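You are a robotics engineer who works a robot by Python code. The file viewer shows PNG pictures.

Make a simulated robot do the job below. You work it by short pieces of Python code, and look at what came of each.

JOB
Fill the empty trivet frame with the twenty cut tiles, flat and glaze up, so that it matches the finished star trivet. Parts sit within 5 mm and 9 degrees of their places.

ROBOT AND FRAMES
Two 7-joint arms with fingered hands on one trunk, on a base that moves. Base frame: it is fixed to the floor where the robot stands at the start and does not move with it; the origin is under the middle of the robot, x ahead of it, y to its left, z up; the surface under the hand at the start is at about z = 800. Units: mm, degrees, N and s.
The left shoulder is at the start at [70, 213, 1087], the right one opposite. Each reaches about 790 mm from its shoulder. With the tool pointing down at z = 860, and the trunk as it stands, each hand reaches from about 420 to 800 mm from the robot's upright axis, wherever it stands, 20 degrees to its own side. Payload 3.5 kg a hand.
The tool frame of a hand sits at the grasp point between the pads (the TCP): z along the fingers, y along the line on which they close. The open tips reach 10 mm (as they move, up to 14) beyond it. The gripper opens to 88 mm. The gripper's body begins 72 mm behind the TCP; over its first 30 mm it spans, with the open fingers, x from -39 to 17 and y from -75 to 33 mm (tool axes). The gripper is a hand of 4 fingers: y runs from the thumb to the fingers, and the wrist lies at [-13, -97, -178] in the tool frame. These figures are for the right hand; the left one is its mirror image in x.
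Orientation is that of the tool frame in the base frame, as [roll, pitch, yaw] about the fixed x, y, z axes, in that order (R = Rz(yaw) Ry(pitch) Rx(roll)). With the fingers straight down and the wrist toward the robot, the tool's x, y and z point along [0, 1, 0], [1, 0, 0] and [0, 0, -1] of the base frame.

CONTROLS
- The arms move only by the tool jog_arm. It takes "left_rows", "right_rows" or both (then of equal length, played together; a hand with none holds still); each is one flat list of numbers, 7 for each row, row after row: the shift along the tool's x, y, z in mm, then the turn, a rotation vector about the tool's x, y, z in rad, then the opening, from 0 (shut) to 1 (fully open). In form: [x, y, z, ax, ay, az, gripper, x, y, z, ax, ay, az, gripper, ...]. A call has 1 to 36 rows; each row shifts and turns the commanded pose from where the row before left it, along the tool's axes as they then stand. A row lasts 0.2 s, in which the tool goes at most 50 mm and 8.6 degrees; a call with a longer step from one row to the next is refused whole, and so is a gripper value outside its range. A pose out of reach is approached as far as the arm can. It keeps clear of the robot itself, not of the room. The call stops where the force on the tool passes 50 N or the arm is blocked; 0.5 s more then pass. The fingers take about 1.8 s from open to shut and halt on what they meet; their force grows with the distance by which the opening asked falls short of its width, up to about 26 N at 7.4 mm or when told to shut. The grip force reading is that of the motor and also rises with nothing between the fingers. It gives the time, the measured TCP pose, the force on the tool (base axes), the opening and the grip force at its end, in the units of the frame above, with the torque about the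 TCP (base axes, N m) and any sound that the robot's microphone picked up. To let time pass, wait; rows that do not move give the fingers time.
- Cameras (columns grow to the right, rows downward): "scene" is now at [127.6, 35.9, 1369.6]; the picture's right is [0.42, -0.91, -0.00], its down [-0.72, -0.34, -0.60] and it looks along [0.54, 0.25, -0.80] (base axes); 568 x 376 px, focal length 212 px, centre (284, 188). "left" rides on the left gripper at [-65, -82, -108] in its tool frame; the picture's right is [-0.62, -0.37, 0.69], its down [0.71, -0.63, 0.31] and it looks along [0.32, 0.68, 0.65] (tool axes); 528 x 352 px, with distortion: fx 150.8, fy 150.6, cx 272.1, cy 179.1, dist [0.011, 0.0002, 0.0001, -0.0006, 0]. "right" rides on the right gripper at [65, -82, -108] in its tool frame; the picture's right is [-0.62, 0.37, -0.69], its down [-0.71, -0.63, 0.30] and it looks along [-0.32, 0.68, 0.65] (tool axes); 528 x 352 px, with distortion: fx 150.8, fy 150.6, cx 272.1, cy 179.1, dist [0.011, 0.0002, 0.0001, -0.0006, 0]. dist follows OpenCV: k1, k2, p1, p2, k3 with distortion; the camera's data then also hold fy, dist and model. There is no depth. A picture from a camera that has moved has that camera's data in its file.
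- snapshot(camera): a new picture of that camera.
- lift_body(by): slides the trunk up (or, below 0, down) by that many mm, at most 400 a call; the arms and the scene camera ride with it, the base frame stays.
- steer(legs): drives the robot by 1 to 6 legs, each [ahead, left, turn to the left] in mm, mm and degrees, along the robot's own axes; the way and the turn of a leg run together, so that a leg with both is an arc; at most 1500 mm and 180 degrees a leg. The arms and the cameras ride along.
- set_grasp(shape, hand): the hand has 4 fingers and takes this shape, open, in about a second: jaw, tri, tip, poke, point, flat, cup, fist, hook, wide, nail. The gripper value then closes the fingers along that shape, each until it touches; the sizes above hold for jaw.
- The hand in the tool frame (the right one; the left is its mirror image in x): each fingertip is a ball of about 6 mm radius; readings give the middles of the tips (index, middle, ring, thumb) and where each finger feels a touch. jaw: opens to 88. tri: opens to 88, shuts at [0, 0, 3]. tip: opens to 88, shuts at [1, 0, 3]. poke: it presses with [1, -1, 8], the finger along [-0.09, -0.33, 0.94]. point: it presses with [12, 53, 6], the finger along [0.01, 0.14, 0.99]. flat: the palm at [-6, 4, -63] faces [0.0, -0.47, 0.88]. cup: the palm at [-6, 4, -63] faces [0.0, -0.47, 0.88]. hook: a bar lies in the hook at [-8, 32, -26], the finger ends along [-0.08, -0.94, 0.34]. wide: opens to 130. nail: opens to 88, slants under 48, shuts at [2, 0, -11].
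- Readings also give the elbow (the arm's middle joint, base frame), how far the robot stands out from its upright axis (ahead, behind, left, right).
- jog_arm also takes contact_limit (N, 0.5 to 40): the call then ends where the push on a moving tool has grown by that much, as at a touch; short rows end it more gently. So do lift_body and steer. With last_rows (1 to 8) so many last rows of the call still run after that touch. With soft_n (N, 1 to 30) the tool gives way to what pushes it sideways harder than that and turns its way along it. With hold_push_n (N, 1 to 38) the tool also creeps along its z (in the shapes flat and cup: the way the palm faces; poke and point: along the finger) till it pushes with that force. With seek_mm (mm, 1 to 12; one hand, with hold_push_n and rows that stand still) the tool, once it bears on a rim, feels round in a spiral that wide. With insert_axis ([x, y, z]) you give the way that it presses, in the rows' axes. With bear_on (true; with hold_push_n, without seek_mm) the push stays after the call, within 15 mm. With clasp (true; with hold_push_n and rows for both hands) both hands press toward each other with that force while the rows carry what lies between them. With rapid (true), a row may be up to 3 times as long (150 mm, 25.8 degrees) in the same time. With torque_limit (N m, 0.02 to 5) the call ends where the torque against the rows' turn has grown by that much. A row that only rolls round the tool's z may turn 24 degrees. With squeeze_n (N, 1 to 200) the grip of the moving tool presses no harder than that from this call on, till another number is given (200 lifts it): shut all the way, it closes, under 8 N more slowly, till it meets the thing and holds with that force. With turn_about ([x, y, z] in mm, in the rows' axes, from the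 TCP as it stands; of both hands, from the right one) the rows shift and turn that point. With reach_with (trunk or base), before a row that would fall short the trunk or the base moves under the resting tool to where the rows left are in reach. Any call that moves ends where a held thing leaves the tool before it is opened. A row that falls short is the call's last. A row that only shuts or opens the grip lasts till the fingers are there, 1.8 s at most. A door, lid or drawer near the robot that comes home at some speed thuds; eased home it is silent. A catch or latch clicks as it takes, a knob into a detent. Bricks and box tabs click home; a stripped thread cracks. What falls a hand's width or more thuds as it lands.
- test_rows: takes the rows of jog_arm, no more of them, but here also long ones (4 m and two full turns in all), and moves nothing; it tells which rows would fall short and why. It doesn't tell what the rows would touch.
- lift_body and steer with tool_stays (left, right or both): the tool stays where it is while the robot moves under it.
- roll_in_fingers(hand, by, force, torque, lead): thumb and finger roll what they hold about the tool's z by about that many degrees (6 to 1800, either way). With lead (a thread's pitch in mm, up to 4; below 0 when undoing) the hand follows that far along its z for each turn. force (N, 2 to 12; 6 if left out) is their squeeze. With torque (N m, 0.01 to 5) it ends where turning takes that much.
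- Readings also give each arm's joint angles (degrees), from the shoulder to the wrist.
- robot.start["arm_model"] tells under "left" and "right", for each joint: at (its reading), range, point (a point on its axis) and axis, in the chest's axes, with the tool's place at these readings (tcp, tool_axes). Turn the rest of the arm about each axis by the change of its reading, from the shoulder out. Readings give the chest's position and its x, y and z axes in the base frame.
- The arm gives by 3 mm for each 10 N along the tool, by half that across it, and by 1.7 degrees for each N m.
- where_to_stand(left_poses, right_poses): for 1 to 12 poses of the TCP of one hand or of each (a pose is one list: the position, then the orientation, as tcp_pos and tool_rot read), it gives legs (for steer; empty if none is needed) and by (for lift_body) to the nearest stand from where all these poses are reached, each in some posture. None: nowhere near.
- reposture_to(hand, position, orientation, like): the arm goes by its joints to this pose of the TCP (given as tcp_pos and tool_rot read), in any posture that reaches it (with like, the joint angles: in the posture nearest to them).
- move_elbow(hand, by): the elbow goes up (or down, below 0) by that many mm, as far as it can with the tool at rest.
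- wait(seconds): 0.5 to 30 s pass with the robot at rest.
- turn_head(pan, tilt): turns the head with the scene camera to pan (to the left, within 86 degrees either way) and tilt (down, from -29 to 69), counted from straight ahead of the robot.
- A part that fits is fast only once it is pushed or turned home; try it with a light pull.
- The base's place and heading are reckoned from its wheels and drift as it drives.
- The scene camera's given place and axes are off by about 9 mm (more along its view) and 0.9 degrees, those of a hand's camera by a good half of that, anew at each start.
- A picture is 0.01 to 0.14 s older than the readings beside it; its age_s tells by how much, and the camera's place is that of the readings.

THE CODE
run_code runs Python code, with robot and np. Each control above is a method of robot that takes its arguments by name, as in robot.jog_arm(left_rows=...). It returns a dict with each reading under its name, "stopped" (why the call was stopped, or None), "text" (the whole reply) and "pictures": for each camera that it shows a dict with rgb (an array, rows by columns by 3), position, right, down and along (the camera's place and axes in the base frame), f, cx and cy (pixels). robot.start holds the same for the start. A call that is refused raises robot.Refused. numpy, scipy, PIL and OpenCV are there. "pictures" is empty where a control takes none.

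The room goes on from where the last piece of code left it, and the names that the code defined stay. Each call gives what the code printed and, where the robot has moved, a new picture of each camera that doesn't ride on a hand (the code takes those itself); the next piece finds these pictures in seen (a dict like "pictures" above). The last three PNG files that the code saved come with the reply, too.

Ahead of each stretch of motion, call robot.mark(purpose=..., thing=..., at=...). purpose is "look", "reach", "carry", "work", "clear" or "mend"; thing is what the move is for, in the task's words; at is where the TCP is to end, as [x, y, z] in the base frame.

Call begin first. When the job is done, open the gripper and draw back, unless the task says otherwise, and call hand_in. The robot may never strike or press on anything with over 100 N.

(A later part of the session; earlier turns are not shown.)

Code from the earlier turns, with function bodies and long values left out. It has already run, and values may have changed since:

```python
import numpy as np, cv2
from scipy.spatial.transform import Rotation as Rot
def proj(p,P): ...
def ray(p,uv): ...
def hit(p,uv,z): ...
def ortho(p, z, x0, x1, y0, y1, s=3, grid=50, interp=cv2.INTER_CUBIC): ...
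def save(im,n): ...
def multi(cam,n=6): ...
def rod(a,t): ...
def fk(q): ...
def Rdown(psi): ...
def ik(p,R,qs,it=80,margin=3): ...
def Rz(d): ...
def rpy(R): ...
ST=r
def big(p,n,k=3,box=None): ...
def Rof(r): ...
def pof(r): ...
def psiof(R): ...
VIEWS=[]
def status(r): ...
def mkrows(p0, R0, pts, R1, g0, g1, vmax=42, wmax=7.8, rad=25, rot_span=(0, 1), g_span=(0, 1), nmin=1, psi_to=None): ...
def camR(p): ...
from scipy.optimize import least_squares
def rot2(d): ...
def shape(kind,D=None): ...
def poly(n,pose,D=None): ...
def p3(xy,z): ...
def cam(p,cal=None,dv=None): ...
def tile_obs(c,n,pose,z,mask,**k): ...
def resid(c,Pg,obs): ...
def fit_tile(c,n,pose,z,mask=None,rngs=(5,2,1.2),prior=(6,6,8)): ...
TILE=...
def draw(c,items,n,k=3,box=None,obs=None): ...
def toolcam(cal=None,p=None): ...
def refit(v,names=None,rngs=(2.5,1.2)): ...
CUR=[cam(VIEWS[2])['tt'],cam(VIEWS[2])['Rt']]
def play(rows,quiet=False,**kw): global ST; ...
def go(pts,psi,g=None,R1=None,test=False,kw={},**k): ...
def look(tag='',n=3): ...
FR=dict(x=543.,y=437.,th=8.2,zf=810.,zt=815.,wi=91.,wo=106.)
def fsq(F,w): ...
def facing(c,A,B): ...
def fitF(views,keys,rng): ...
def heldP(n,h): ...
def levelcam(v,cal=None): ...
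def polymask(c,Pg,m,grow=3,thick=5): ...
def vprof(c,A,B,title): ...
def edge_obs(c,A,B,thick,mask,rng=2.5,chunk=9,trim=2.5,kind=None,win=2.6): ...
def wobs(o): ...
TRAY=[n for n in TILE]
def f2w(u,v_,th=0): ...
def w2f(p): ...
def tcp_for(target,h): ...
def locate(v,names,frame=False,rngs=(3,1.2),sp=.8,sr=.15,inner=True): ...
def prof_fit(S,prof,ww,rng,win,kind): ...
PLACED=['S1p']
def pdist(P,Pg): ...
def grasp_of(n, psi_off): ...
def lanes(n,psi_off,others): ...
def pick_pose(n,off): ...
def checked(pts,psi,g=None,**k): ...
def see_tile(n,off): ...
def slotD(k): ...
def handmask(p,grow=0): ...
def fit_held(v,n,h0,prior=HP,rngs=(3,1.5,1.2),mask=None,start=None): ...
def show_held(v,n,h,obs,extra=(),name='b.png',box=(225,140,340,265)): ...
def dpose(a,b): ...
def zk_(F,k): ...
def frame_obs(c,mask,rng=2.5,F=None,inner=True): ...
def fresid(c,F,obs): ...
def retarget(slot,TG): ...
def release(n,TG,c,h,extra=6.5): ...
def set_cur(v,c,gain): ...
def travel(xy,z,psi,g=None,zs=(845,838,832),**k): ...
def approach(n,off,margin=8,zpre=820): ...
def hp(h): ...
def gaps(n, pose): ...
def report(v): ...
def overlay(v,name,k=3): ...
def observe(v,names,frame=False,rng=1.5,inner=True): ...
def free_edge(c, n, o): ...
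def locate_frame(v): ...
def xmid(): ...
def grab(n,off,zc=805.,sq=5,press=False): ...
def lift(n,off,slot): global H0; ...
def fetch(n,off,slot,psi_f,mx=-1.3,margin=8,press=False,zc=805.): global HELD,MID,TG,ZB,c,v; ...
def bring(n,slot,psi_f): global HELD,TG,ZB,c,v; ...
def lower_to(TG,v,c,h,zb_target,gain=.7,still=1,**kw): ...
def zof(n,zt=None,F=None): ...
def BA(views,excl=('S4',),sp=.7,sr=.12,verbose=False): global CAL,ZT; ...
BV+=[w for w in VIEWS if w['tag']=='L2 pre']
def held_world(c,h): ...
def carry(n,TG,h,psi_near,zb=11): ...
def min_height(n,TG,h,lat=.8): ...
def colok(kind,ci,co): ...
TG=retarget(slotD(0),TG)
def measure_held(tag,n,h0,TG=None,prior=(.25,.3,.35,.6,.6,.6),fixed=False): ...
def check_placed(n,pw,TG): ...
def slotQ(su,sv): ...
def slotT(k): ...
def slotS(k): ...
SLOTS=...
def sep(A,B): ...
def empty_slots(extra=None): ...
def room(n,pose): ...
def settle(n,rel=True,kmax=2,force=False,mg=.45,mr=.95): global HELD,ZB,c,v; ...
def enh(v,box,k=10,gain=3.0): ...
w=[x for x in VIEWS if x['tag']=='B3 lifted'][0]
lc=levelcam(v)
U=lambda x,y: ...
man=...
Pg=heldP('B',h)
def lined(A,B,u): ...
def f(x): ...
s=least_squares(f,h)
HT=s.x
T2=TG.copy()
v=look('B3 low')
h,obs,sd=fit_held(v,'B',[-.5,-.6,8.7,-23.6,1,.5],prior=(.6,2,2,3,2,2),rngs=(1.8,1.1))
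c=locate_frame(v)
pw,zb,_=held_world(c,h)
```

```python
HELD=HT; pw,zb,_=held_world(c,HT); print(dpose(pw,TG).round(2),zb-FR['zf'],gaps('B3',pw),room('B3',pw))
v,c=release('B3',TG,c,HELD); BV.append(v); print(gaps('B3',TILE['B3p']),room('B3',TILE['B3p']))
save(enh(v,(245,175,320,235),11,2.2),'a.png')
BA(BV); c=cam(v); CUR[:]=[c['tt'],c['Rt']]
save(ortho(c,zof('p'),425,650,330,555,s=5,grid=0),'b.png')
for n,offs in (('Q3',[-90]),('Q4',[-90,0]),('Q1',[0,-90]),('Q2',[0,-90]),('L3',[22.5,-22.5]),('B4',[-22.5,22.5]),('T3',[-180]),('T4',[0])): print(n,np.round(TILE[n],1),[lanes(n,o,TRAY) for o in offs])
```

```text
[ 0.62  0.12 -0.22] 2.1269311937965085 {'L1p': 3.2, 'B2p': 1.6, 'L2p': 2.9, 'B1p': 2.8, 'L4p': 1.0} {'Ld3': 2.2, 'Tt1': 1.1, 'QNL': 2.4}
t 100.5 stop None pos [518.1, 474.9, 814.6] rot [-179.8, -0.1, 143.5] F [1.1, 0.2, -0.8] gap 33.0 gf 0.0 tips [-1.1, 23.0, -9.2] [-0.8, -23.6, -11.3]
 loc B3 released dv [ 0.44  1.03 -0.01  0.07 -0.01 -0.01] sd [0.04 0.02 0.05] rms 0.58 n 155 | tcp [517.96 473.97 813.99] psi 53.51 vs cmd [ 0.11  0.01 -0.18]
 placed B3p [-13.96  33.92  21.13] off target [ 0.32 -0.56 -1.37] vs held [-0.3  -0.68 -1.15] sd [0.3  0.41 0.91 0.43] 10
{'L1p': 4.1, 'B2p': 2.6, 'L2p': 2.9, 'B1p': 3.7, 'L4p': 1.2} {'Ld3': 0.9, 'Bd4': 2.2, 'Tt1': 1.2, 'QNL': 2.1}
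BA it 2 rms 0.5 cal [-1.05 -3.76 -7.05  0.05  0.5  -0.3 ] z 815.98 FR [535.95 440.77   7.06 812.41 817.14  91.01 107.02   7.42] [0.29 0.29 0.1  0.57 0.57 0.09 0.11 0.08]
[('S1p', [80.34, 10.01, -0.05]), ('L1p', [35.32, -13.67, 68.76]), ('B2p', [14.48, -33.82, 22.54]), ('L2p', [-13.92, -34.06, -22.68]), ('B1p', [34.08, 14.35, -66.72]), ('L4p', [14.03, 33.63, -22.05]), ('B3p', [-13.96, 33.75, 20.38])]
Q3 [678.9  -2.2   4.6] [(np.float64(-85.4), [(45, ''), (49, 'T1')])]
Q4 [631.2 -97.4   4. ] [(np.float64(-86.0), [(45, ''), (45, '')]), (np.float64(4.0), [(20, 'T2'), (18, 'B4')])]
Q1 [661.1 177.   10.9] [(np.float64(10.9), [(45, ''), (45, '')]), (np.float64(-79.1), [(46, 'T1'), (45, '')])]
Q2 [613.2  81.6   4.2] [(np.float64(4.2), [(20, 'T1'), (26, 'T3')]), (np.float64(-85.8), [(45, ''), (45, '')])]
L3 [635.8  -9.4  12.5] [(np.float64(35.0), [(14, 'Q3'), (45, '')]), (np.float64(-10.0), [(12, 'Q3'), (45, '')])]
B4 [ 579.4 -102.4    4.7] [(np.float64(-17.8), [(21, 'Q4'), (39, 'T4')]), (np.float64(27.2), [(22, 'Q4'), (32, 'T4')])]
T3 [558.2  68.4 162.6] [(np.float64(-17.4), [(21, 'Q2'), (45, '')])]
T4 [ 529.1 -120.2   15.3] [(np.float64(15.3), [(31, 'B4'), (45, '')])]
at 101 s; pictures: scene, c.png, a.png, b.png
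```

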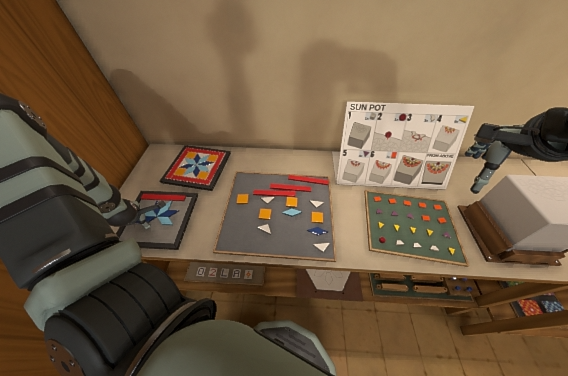

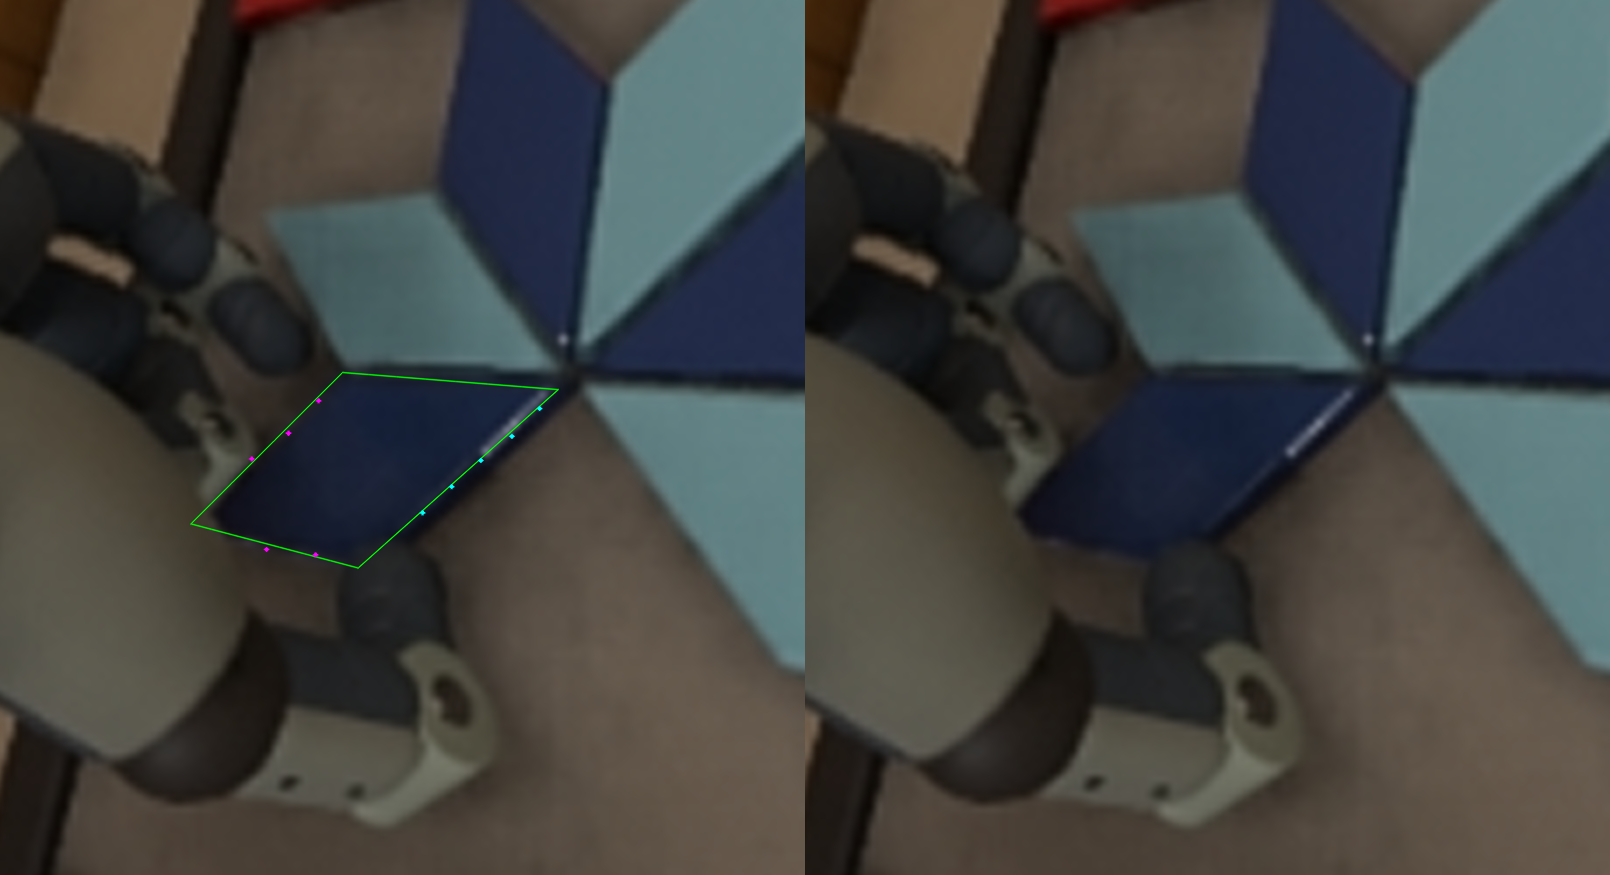

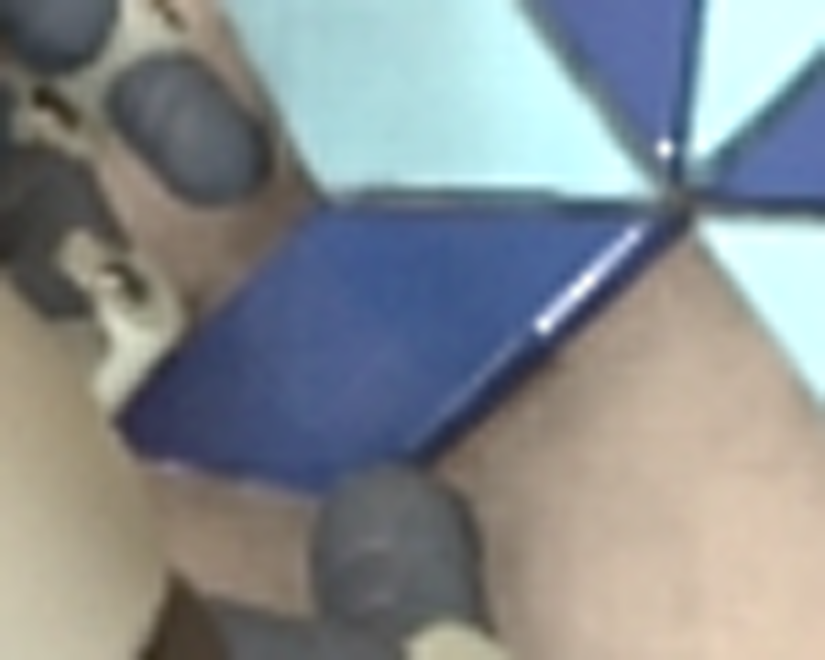

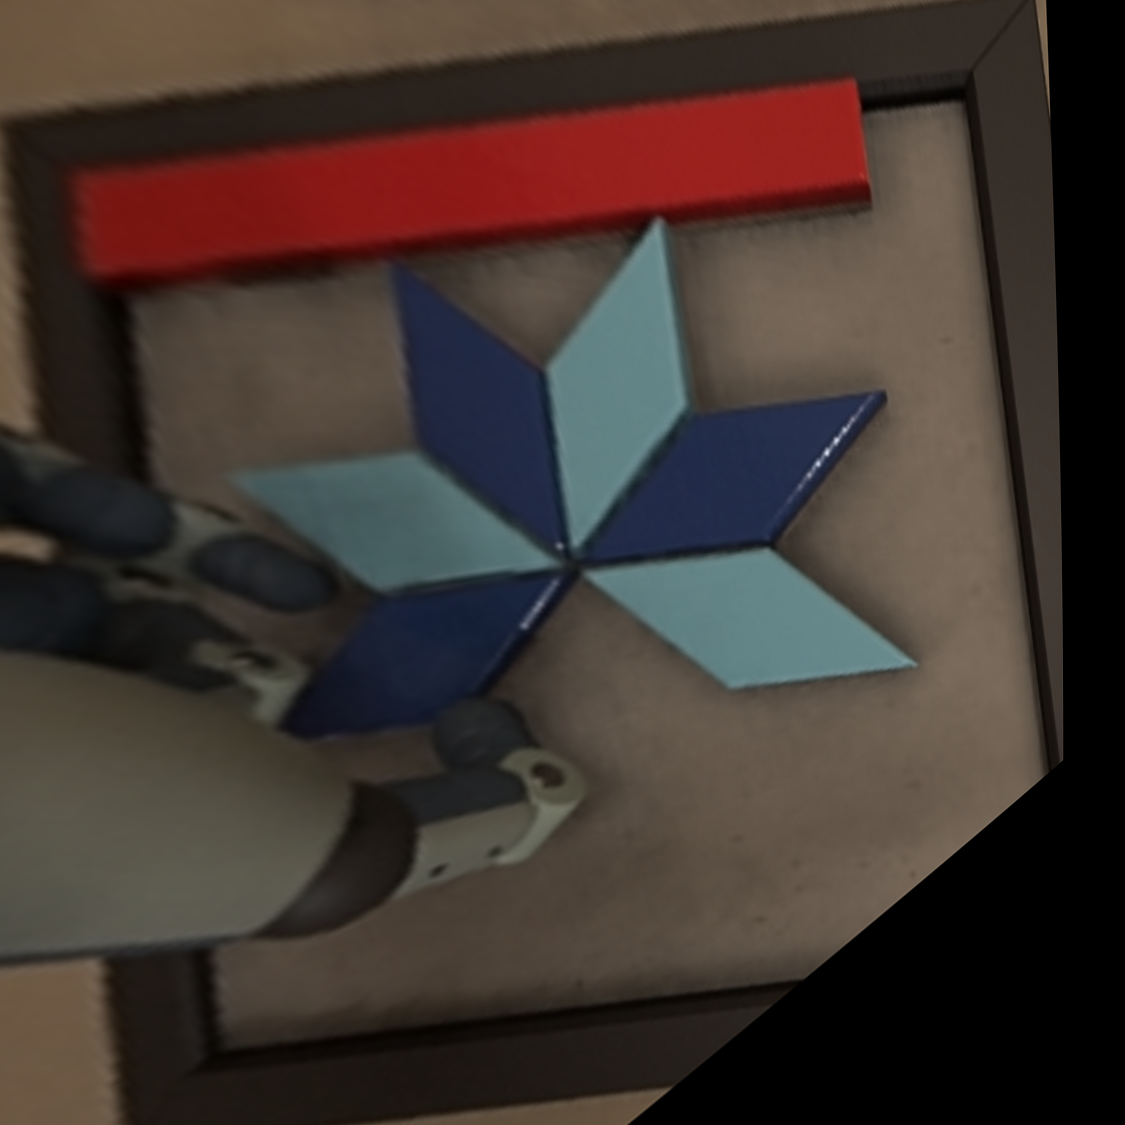

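```python
TILE['B3p'][2]=FR['th']+22.0
o=v['fits']['B3p'][1]; v['fits']['B3p']=(None,[x for x in o if x['w']<.3])
TT=7.5
def rekey(n,dth):
    # turn a tile's own frame by a symmetry step
    k=int(round(dth/{'Q':90}.get(n[0],180))*(1 if n[0]=='Q' else 2)); TILE[n][2]+=dth
    for w in BV:
        if n in w['fits']:
            for o in w['fits'][n][1]: o['e']=(o['e']-k)%4
rekey('Q3',-90)
fetch('Q3',0,SLOTS['QFR'],0,mx=-1.2,zc=804.4)
print(gaps('Q3',TG))
```

```text
t 105.5 stop None pos [683.7, -2.0, 818.6] rot [179.9, 0.0, 4.9] F [-0.1, -0.1, 0.1] gap 45.2 gf 0.0 tips [-0.8, 27.9, -11.4] [-0.5, -28.8, -10.8]
  rows 23 ztr 845 bow 0 q [109.7, 21.3, 4.2, 82.9, -28.4, -21.9, -76.9] elbow [529.3, 167.0, 1232.8]
 loc Q3 above dv [-0.34  0.37 -0.31 -0.09 -0.12 -0.11] sd [0.04 0.05 0.06] rms 0.84 n 142 | tcp [682.29  -2.8  819.07] psi -85.22 vs cmd [ 2.13 -0.23 -0.93]
 tile Q3 [678.86  -2.47 -84.83] moved [-0.07 -0.31  0.58] sd [0.11 0.16 0.69 0.17] 11
t 107.9 stop None pos [680.4, -2.7, 805.7] rot [-179.6, 0.2, 5.0] F [0.0, -0.3, -0.4] gap 34.7 gf 4.9 tips [-1.3, 23.3, -11.1] [-0.1, -24.4, -11.5]
  touch [[-0.9, 18.4, -11.5], None, None, [-0.2, -19.6, -11.2]]
t 108.7 stop None pos [681.3, -1.3, 820.1] rot [-179.6, 0.2, 5.0] F [0.0, -0.7, -0.6] gap 34.6 gf 4.5 tips [-1.3, 23.3, -11.1] [-1.5, -23.8, -12.0]
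  touch [[-1.2, 19.7, -11.1], None, None, [-1.6, -20.3, -11.5]]
 held [-0.23 -1.62 11.95  2.36  0.36  2.92] sd [0.35 0.35 0.65 1.06 1.07 1.38 0.39] 9
 loc Q3 lifted dv [-0.04 -0.13 -0.07 -0.07 -0.36 -0.06] sd [0.05 0.05 0.06] rms 0.84 n 129 | tcp [680.4   -3.06 820.16] psi -85.13 vs cmd [ 0.3  -0.19 -0.24]
 release height (8.1, 'index S1p') psi 4.6956855643949265
t 112.2 stop None pos [586.8, 399.8, 819.2] rot [-179.6, 0.0, 95.0] F [0.4, -0.2, -0.3] gap 34.6 gf 5.0 tips [-1.3, 23.3, -11.1] [-1.5, -23.8, -12.0]
  rows 15 ztr 845 bow 0 q [148.2, 57.8, -48.3, 105.9, -22.8, 13.0, -50.2] elbow [399.6, 367.2, 1275.5]
 loc Q3 pre dv [-0.05 -1.31 -0.94 -0.13  0.09 -0.04] sd [0.07 0.09 0.15] rms 0.58 n 71 | tcp [587.12 399.29 819.34] psi 5.02 vs cmd [-3.67 -0.72 -0.72]
 held [-0.96 -1.2  11.82  1.57  0.35  0.74] chg [-0.72  0.42 -0.13 -0.79]  rms 0.25 11 in frame [ 44.71 -48.59  -0.47] bottom over floor 11.26 ('off target', array([-4.05,  0.17, -0.47]))
{'S1p': 2.0, 'L1p': 2.3, 'B2p': 1.6}
at 112 s; pictures: scene, a.png, b.png
```

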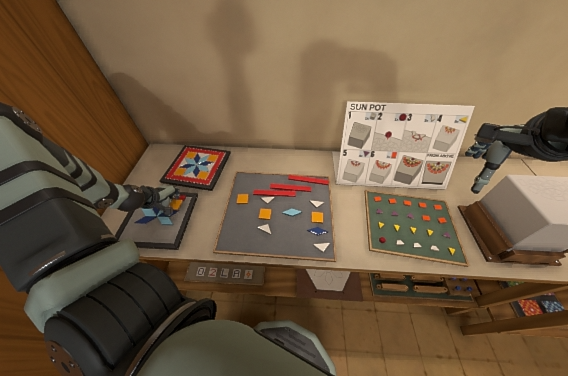

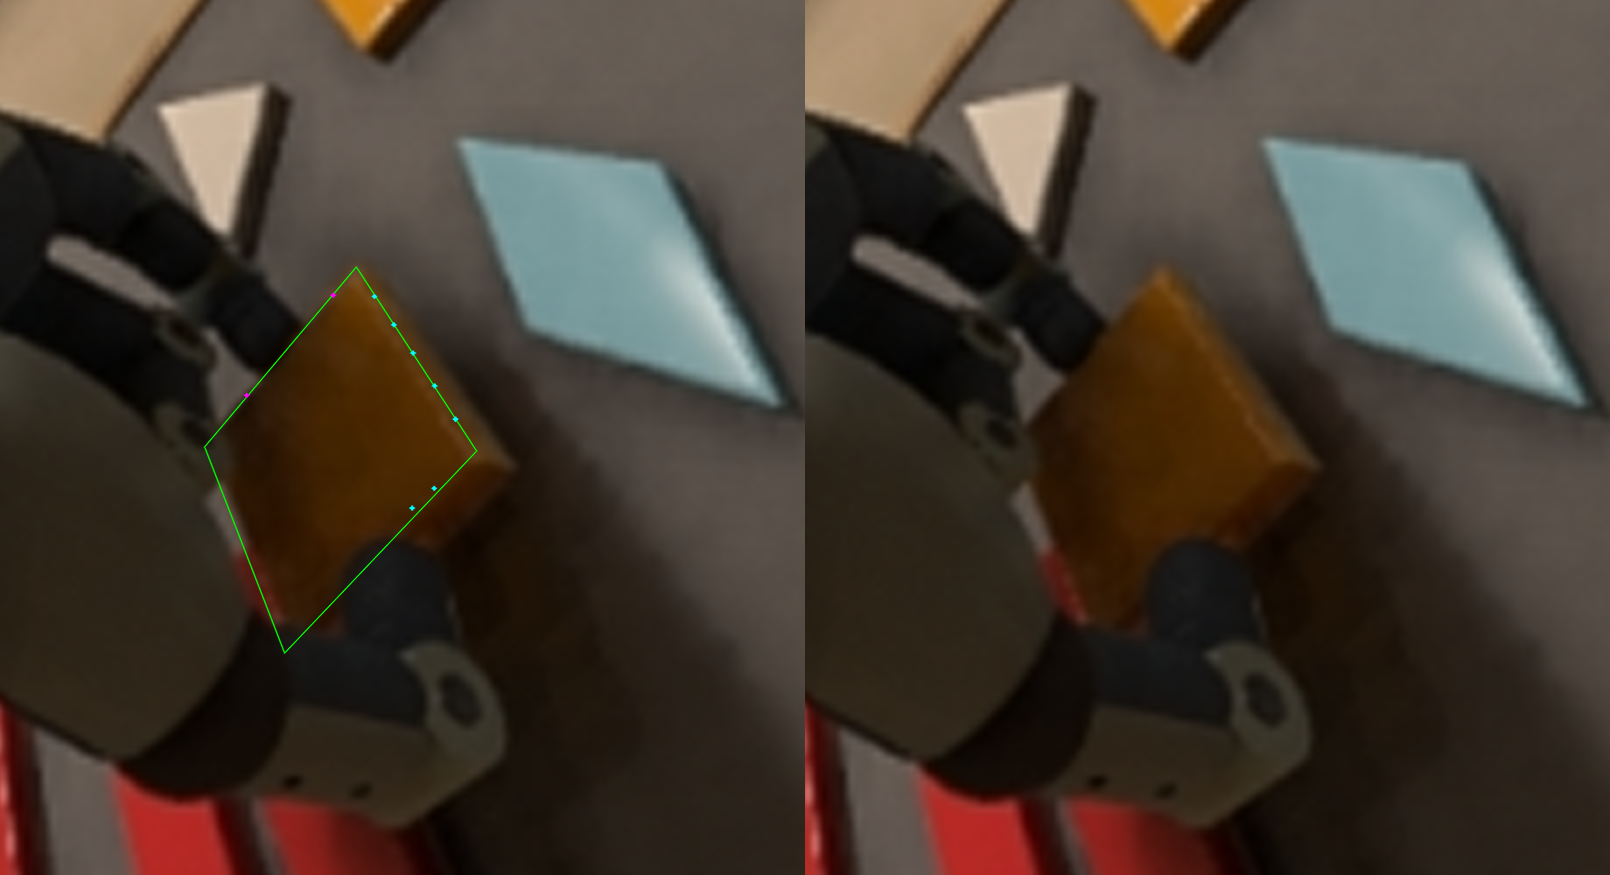

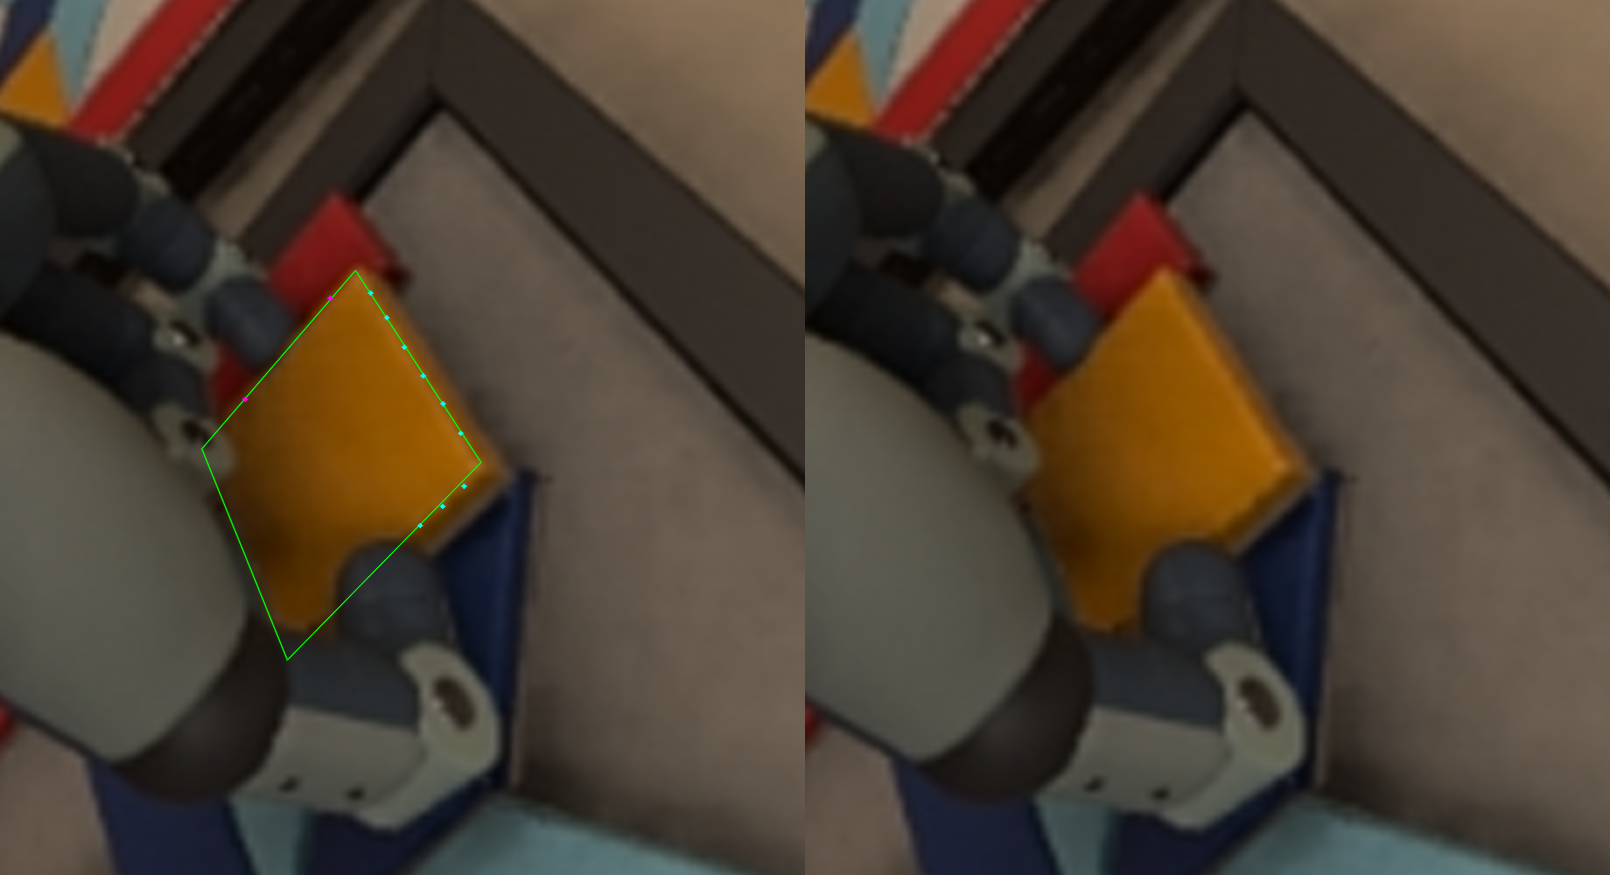

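```python
print(ST['left_touch'])
for pr in [(.4,3,3,5,1.2,1.5),(.4,3,3,5,4,4)]:
    h,obs,sd=fit_held(v,'Q',np.r_[xmid(),HELD[1],11.5,1,0,.5],prior=pr,start=HELD,rngs=(2,1.2)); print(h.round(2),sd.round(2),len(obs),np.round(resid(levelcam(v),heldP('Q',h),obs),1),[round(o['sc'],3) for o in obs])
w=[x for x in VIEWS if x['tag']=='Q3 lifted'][0]
save(np.hstack([enh(x,(245,165,310,245),12,g_) for x,g_ in ((w,2.6),(v,1.5))]),'a.png')
hs=np.r_[xmid(),HELD[1],11.5,1,0,.5]; h,obs,sd=fit_held(v,'Q',hs,prior=(.4,3,3,5,1.5,2),start=HELD,rngs=(2,1.2))
draw(levelcam(v),[heldP('Q',h),heldP('Q',h)-[0,0,7.3]],'b.png',12,(245,165,310,245),obs)
```

```text
[[-1.9, 19.4, -10.3], None, None, [-1.0, -19.9, -10.1]]
[-0.33 -0.8  10.95  0.6  -0.31 -0.86] [0.4  0.29 0.57 0.71 1.06 0.64 0.11] 10 [-0.1  0.2  0.  -0.2  0.1 -0.1  0.1  0.1 -0.  -0. ] [np.float64(0.005), 0.05, np.float64(0.011), np.float64(0.012), np.float64(0.008), np.float64(0.008), np.float64(0.011), np.float64(0.01), np.float64(0.013), np.float64(0.01)]
[-0.23 -0.77 10.63  0.6  -0.99 -1.  ] [0.39 0.32 0.62 0.75 1.85 0.68 0.1 ] 10 [-0.   0.1  0.1 -0.2  0.  -0.1  0.1  0.1 -0.  -0. ] [np.float64(0.005), 0.05, np.float64(0.01), np.float64(0.012), np.float64(0.008), np.float64(0.008), np.float64(0.011), np.float64(0.01), np.float64(0.013), np.float64(0.01)]
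at 112 s; pictures: a.png, b.png
```

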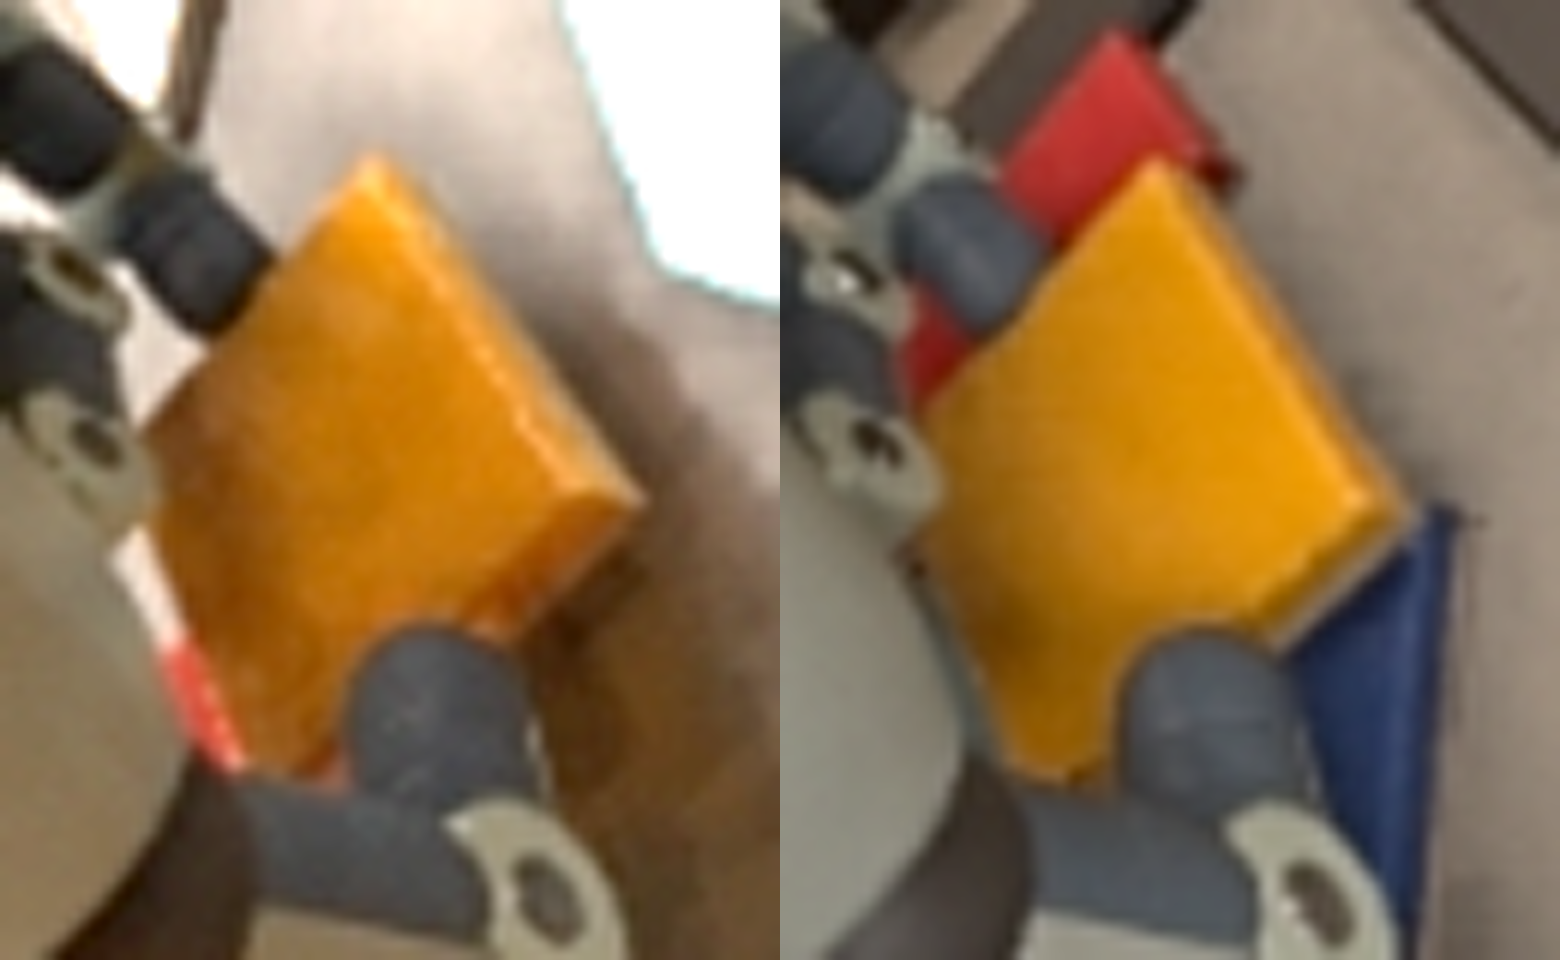

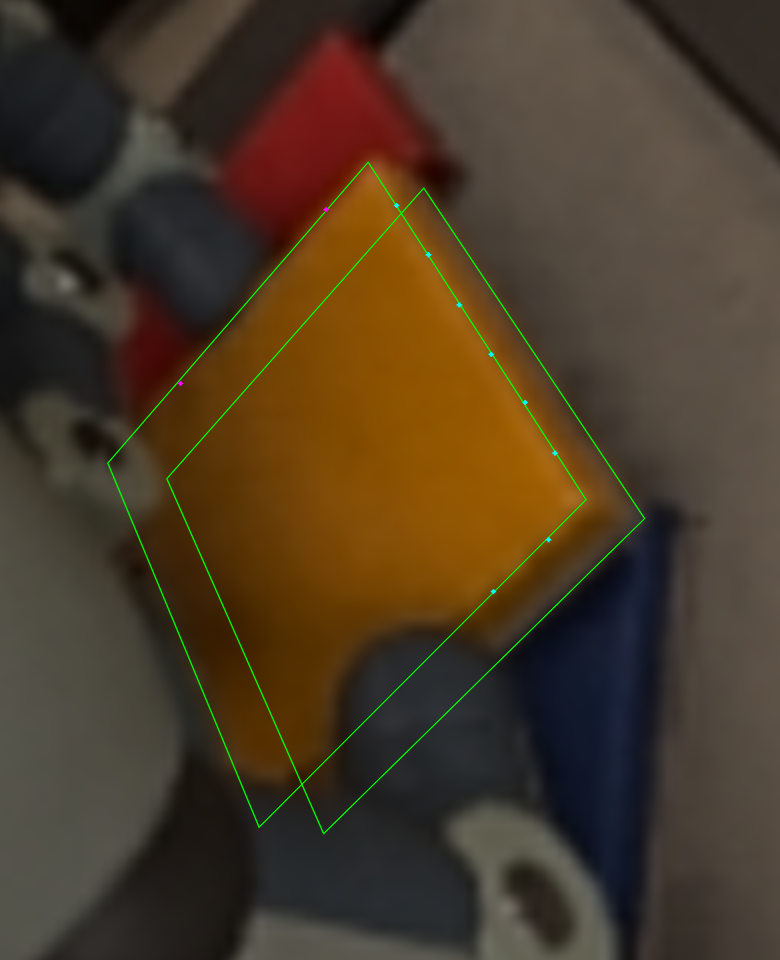

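```python
HELD=h
def set_cur(v,c,gain):
    p,R=v['cmd']; dp=c['tt']-p; dr=Rot.from_matrix(c['Rt']@R.T).as_rotvec()
    res=dp*(1-gain); res*=min(1,.5/max(1e-6,np.linalg.norm(res)))
    CUR[:]=[c['tt']-res,Rot.from_rotvec(dr*gain).as_matrix()@R]
def best_target(n,T0,wroom=1.0):
    # centre the tile between laid neighbours, the wall and the places still empty
    obst=[poly(o,TILE[o]) for o in PLACED if o!=n+'p']; emp=[poly(k,f2w(*SLOTS[k])) for k in empty_slots(T0)]
    A0=poly(n,T0); obst=[B for B in obst if sep(A0,B)<4.5]; emp=[B for B in emp if sep(A0,B)<3]
    wall=fsq(FR,FR['wi'])
    def cost(d):
        A=poly(n,T0+d); g=[sep(A,B) for B in obst]+[sep(A,B)+.25 for B in emp]+[min(-pdist(p,wall) for p in A)+1.1]
        return np.log(np.sum(np.exp(-np.array(g)/.35)))*.35+.08*(d[0]**2+d[1]**2)+.05*d[2]**2
    from scipy.optimize import minimize
    s=minimize(cost,np.zeros(3),method='Nelder-Mead',options=dict(xatol=.02,fatol=.002,initial_simplex=np.r_[np.zeros((1,3)),np.eye(3)*.4]))
    T=T0+s.x; print(' target shift',dpose(T,T0).round(2),'gaps',gaps(n,T),'room',room(n,T)); return T
TG=best_target('Q3',TG)
settle('Q3',mg=.8)
```

```text
target shift [ 0.18 -0.    0.01] gaps {'S1p': 1.8, 'L1p': 2.3, 'B2p': 1.8} room {'Ss3': 2.1}
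 release height 7.0 index S1p
t 112.7 stop None pos [590.6, 399.9, 815.4] rot [180.0, 0.0, 96.7] F [-0.5, 0.8, 0.4] gap 34.6 gf 4.9 tips [-1.3, 23.3, -11.1] [-1.5, -23.8, -12.0]
 loc Q3 low dv [ 0.25 -0.12  0.31 -0.04  0.12 -0.1 ] sd [0.06 0.09 0.14] rms 0.64 n 71 | tcp [590.74 399.39 816.11] psi 6.59 vs cmd [ 0.24  0.21 -0.6 ]
 held [-0.22 -0.78 10.8   0.53 -0.49 -1.05] chg [ 0.03 -0.09  0.01  0.  ]  rms 0.18 10 in frame [ 49.14 -48.62   0.06] bottom over floor 7.0 ('off target', array([0.21, 0.15, 0.05]))
  gaps {'S1p': 1.6, 'L1p': 2.2, 'B2p': 2.0} room {'Ss3': 2.2}
t 114.1 stop None pos [590.5, 399.8, 815.8] rot [180.0, 0.0, 96.7] F [0.4, -0.2, -0.4] gap 43.9 gf 0.0 tips [-1.4, 27.8, -11.2] [-0.5, -28.7, -11.3]
 loc Q3 released dv [ 0.03 -0.09  0.13 -0.02  0.1  -0.06] sd [0.07 0.09 0.14] rms 0.59 n 68 | tcp [590.4  399.31 816.38] psi 6.61 vs cmd [-0.34 -0.08  0.27]
 placed Q3p [ 49.15 -48.4   -0.31] off target [ 0.21  0.36 -0.33] vs held [ 0.    0.21 -0.38] sd [0.5  0.19 0.79 0.15] 5
  gaps {'S1p': 1.5, 'L1p': 1.9, 'B2p': 1.9} room {'Ss3': 2.3}
at 114 s; pictures: scene, b.png, c.png
```

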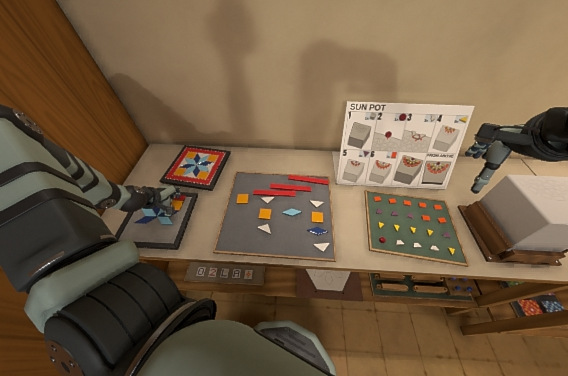

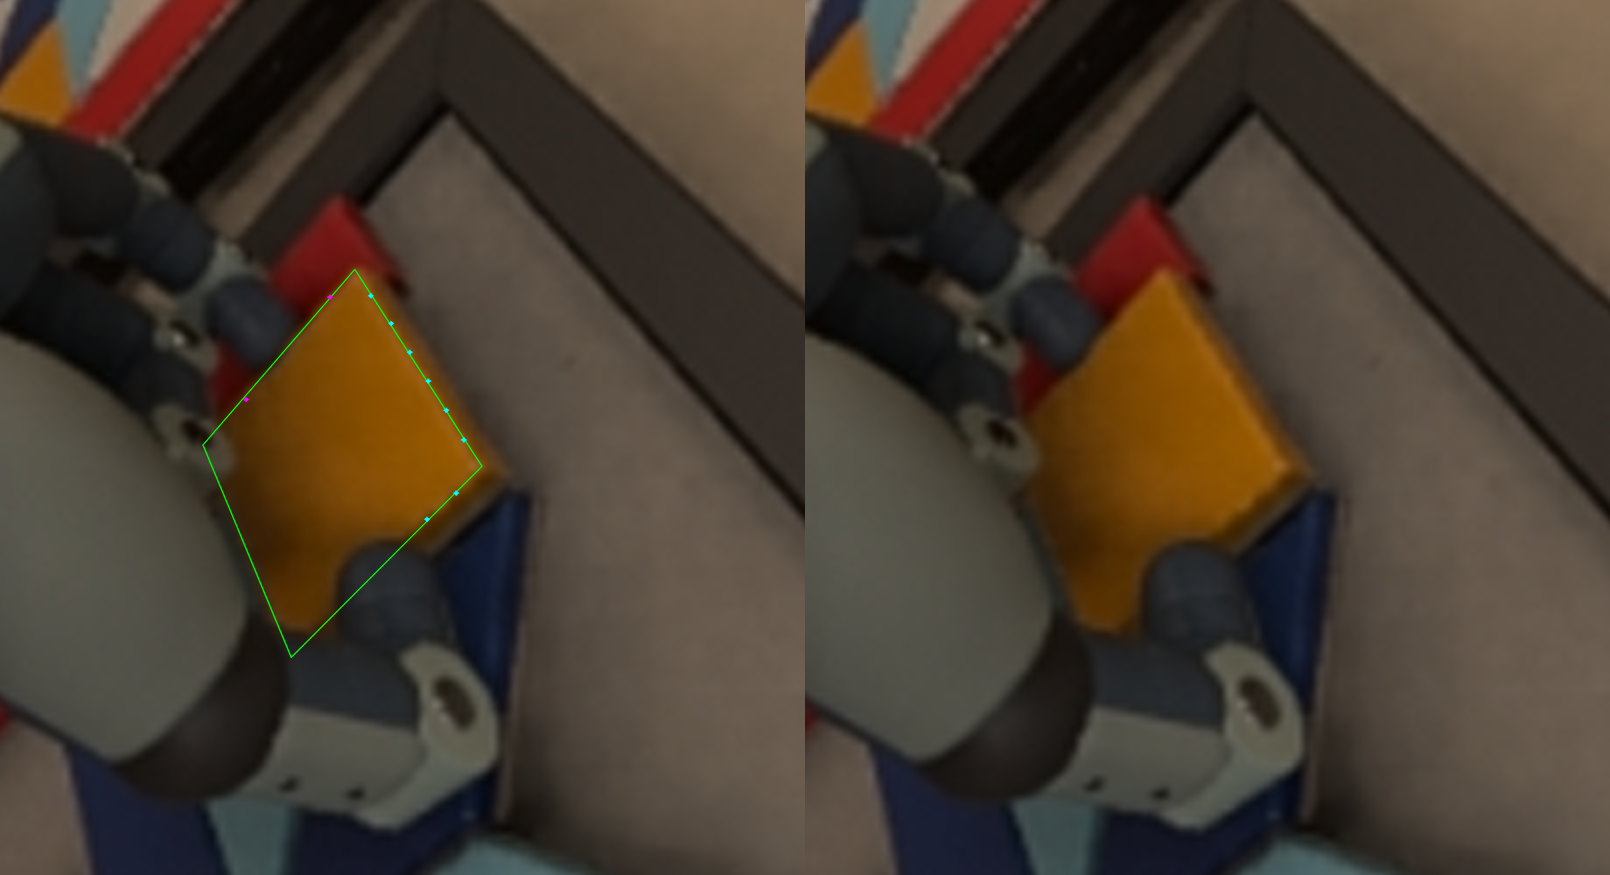

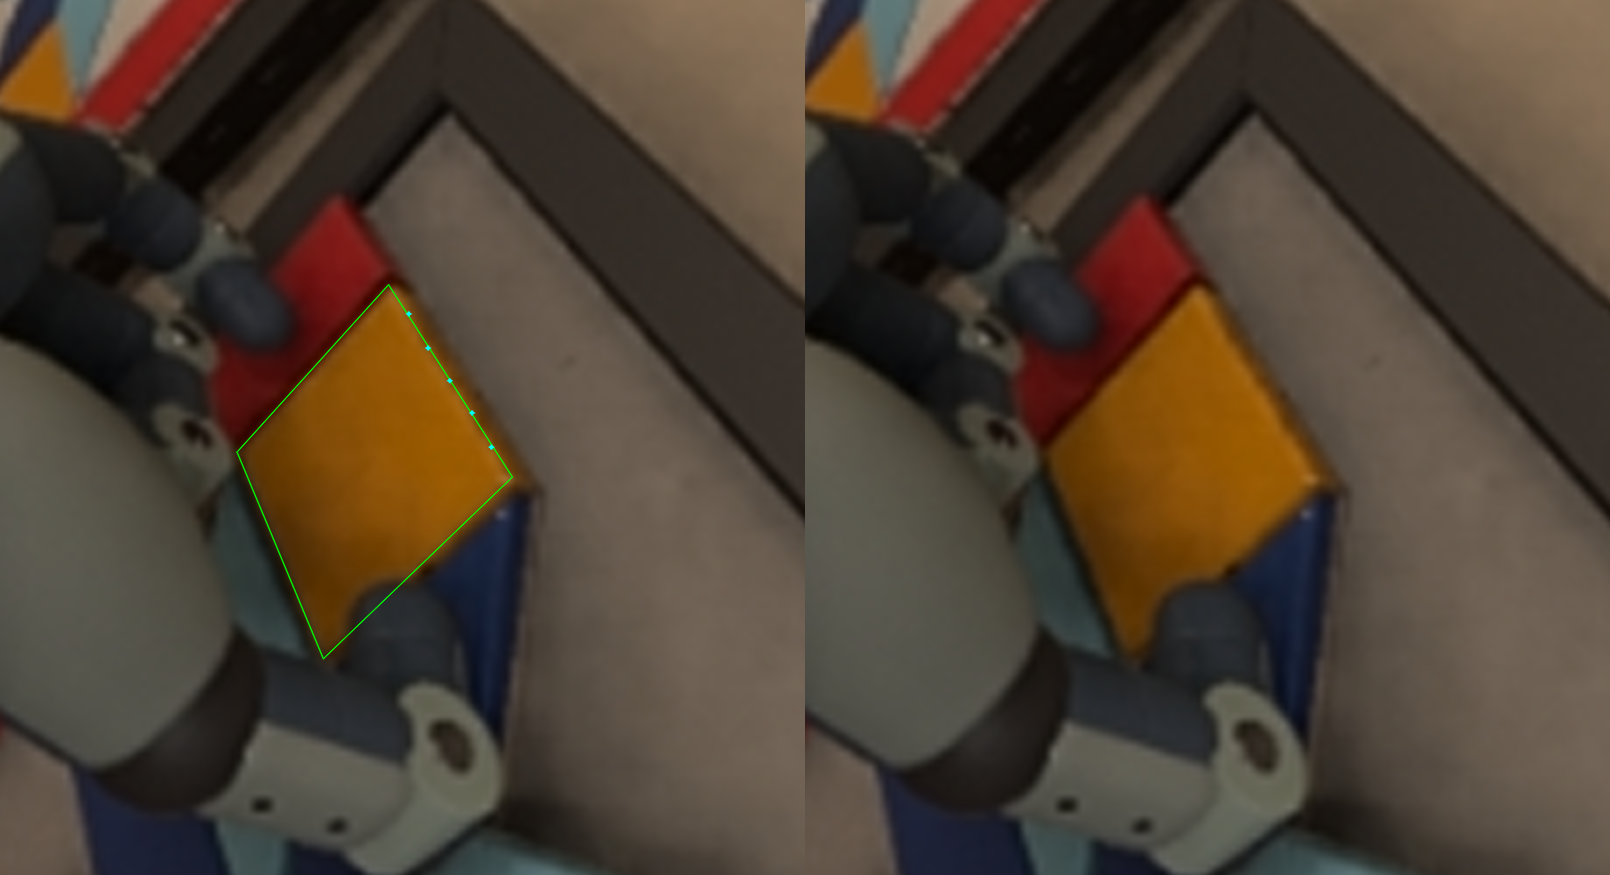

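```python
def bring(n,slot,psi_f):
    global TG,HELD,v,c,ZB
    T=f2w(*slot); per=360 if n[0]=='T' else (90 if n[0]=='Q' else 180); T[2]+=per*np.round((psi_f+FR['th']-(T[2]-HELD[3]))/per)
    ZB=min_height(n,T,HELD); print(' release height',ZB,'psi',T[2]-HELD[3]); ZB=ZB[0]
    TG=carry(n,T,HELD,psi_f+FR['th'],zb=max(ZB+4.5,11))
    pre(n)
def pre(n,newlook=True):
    global HELD,v,c
    if newlook: v=look(n+' pre')
    h0=HELD.copy(); print('  touch',ST['left_touch'])
    hl,obs,sd=fit_held(v,n,hp(h0),prior=(.35,3,3,4,1.3,1.6),start=h0,rngs=(2.2,1.2))
    ht,obs2,sd2=fit_held(v,n,h0,prior=(.25,.3,.35,.6,.6,.6),rngs=(2.,1.2))
    d=hl-h0; print(' lifted',h0.round(2),'\n loose ',hl.round(2),None if sd is None else sd.round(2),len(obs),'\n tight ',ht.round(2),None if sd2 is None else sd2[-1].round(2))
    h=(hl+ht)/2 if abs(hl-ht)[:3].max()<.45 and abs(hl-ht)[3]<.8 else hl
    if abs(d[:3]).max()>1.3 or abs(d[3])>2.2 or len(obs)<6 or sd[-1]>.3: v['doubt']=True; print(' DOUBT')
    v['mask']=polymask(levelcam(v),heldP(n,h),handmask(v),grow=1,thick=7); v['hobs']=obs; v['h']=h; HELD=h
    c=locate_frame(v); pw,zb,Rw=held_world(c,h)
    print(' in frame',w2f(pw).round(2),'bottom over floor',round(zb-FR['zf'],2),'off target',dpose(pw,TG).round(2))
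    show_held(v,n,h,obs,box=(225,140,340,265) if n[0]!='S' else (215,110,360,280)); CUR[:]=[c['tt'],c['Rt']]
def refit_placed(v,names,rngs=(1.5,1.1)):
    # re-measure laid tiles on their free edges in this picture
    c=cam(v); m=v['mask']
    for n in names:
        p0=TILE[n].copy(); pose=p0.copy(); obs=[]
        for rg in rngs:
            obs=[o for o in tile_obs(c,n,pose,zof(n),m,rng=rg) if free_edge(c,n,o)]
            if len(obs)<3: break
            w=np.array([wobs(o) for o in obs])*.7
            s=least_squares(lambda x:np.r_[resid(c,p3(poly(n,x),zof(n)),obs)*w,(x-p0)/[.4,.4,.7]],pose,loss='soft_l1',f_scale=1.5); pose=s.x
        if len(obs)>=3: print('  ',n,w2f(pose).round(2),'chg',dpose(pose,p0).round(2),len(obs),sorted({o['e'] for o in obs})); TILE[n]=pose; v['fits'][n]=(None,obs)
fetch('L3',22.5,slotD(3),90,mx=-1.8,zc=804.4)
refit_placed(v,[n for n in PLACED if n!='S1p']); overlay(v,'c.png')
```

```text
t 117.7 stop None pos [635.0, -7.0, 821.0] rot [179.7, 0.0, 124.7] F [0.5, 0.0, 0.8] gap 35.2 gf 0.1 tips [-0.6, 23.9, -9.3] [-0.9, -23.5, -11.7]
  rows 12 ztr 845 bow 0 q [112.9, -5.3, 27.0, 103.9, 55.7, 8.3, 61.3] elbow [498.0, 26.0, 1257.8]
 loc L3 above dv [-1.13  0.25  0.68  0.03  0.06  0.  ] sd [0.07 0.04 0.08] rms 0.68 n 126 | tcp [634.69  -8.81 821.69] psi 34.76 vs cmd [-0.47 -1.12  1.69]
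 tile L3 [635.77  -8.97  12.79] moved [-0.01  0.48  0.34] sd [0.1  0.19 0.32 0.08] 10
t 120.3 stop None pos [637.3, -4.8, 804.6] rot [179.9, -0.1, 125.2] F [0.8, -0.1, 0.8] gap 22.1 gf 5.2 tips [-2.1, 16.7, -9.6] [-1.7, -18.9, -10.7]
  touch [[-1.7, 13.4, -8.6], None, None, [-1.1, -13.6, -10.5]]
t 121.1 stop None pos [638.4, -5.6, 820.4] rot [179.9, 0.0, 125.2] F [0.2, 0.0, 0.2] gap 21.7 gf 5.2 tips [-2.1, 16.7, -9.6] [-1.7, -18.9, -10.7]
  touch [[-0.9, 12.8, -8.5], None, None, [-0.6, -14.1, -10.9]]
 held [ -0.54  -2.68  11.33 -22.99   0.41   1.15] sd [0.33 0.28 0.49 0.56 0.91 1.28 0.14] 14
 loc L3 lifted dv [ 0.08 -0.78 -0.28 -0.1   0.07 -0.06] sd [0.08 0.03 0.07] rms 0.53 n 115 | tcp [636.87  -6.3  820.32] psi 35.13 vs cmd [ 1.74  0.91 -0.08]
 release height (0.3, '') psi 97.54426960048606
t 124.6 stop None pos [495.1, 454.3, 819.6] rot [-179.8, -0.2, -172.3] F [-0.1, 0.1, 0.3] gap 21.7 gf 4.8 tips [-2.1, 16.7, -9.6] [-1.7, -18.9, -10.7]
  rows 15 ztr 845 bow 0 q [136.8, 53.1, -22.9, 111.0, 46.9, 14.3, 59.0] elbow [436.3, 336.6, 1269.5]
  touch [[-1.3, 13.2, -10.2], None, None, [-0.4, -14.0, -10.8]]
 lifted [ -0.54  -2.68  11.33 -22.99   0.41   1.15] 
 loose  [ -0.55  -2.74  11.41 -22.64   0.98   0.14] [0.35 0.29 0.52 0.55 1.04 1.38 0.11] 14 
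 tight  [ -0.58  -2.79  11.41 -22.82   0.69   0.96] 0.12
 loc L3 pre dv [ 0.85  0.99 -0.34 -0.01 -0.    0.05] sd [0.04 0.04 0.06] rms 0.87 n 149 | tcp [495.33 453.48 818.71] psi 97.83 vs cmd [-2.01  2.47 -0.87]
 in frame [-36.03  17.09  68.04] bottom over floor 10.21 off target [-1.54  2.81  0.54]
   L1p [ 35.39 -13.6   68.82] chg [0.07 0.08 0.06] 7 [3]
   B2p [ 14.46 -33.84  22.47] chg [-0.02 -0.02 -0.07] 9 [2]
   L2p [-13.78 -33.92 -22.53] chg [0.14 0.15 0.15] 19 [1, 2, 3]
   B1p [ 33.74  14.31 -66.63] chg [-0.35 -0.04  0.08] 8 [0, 1]
   L4p [ 14.14  33.72 -21.76] chg [0.11 0.09 0.29] 5 [0, 1]
   B3p [-13.98  33.11  22.34] chg [-0.02 -0.64  0.34] 4 [0, 1]
   Q3p [ 49.15 -48.43  -0.76] chg [-0.   -0.02 -0.45] 11 [3]
at 125 s; pictures: scene, a.png, b.png, c.png
```

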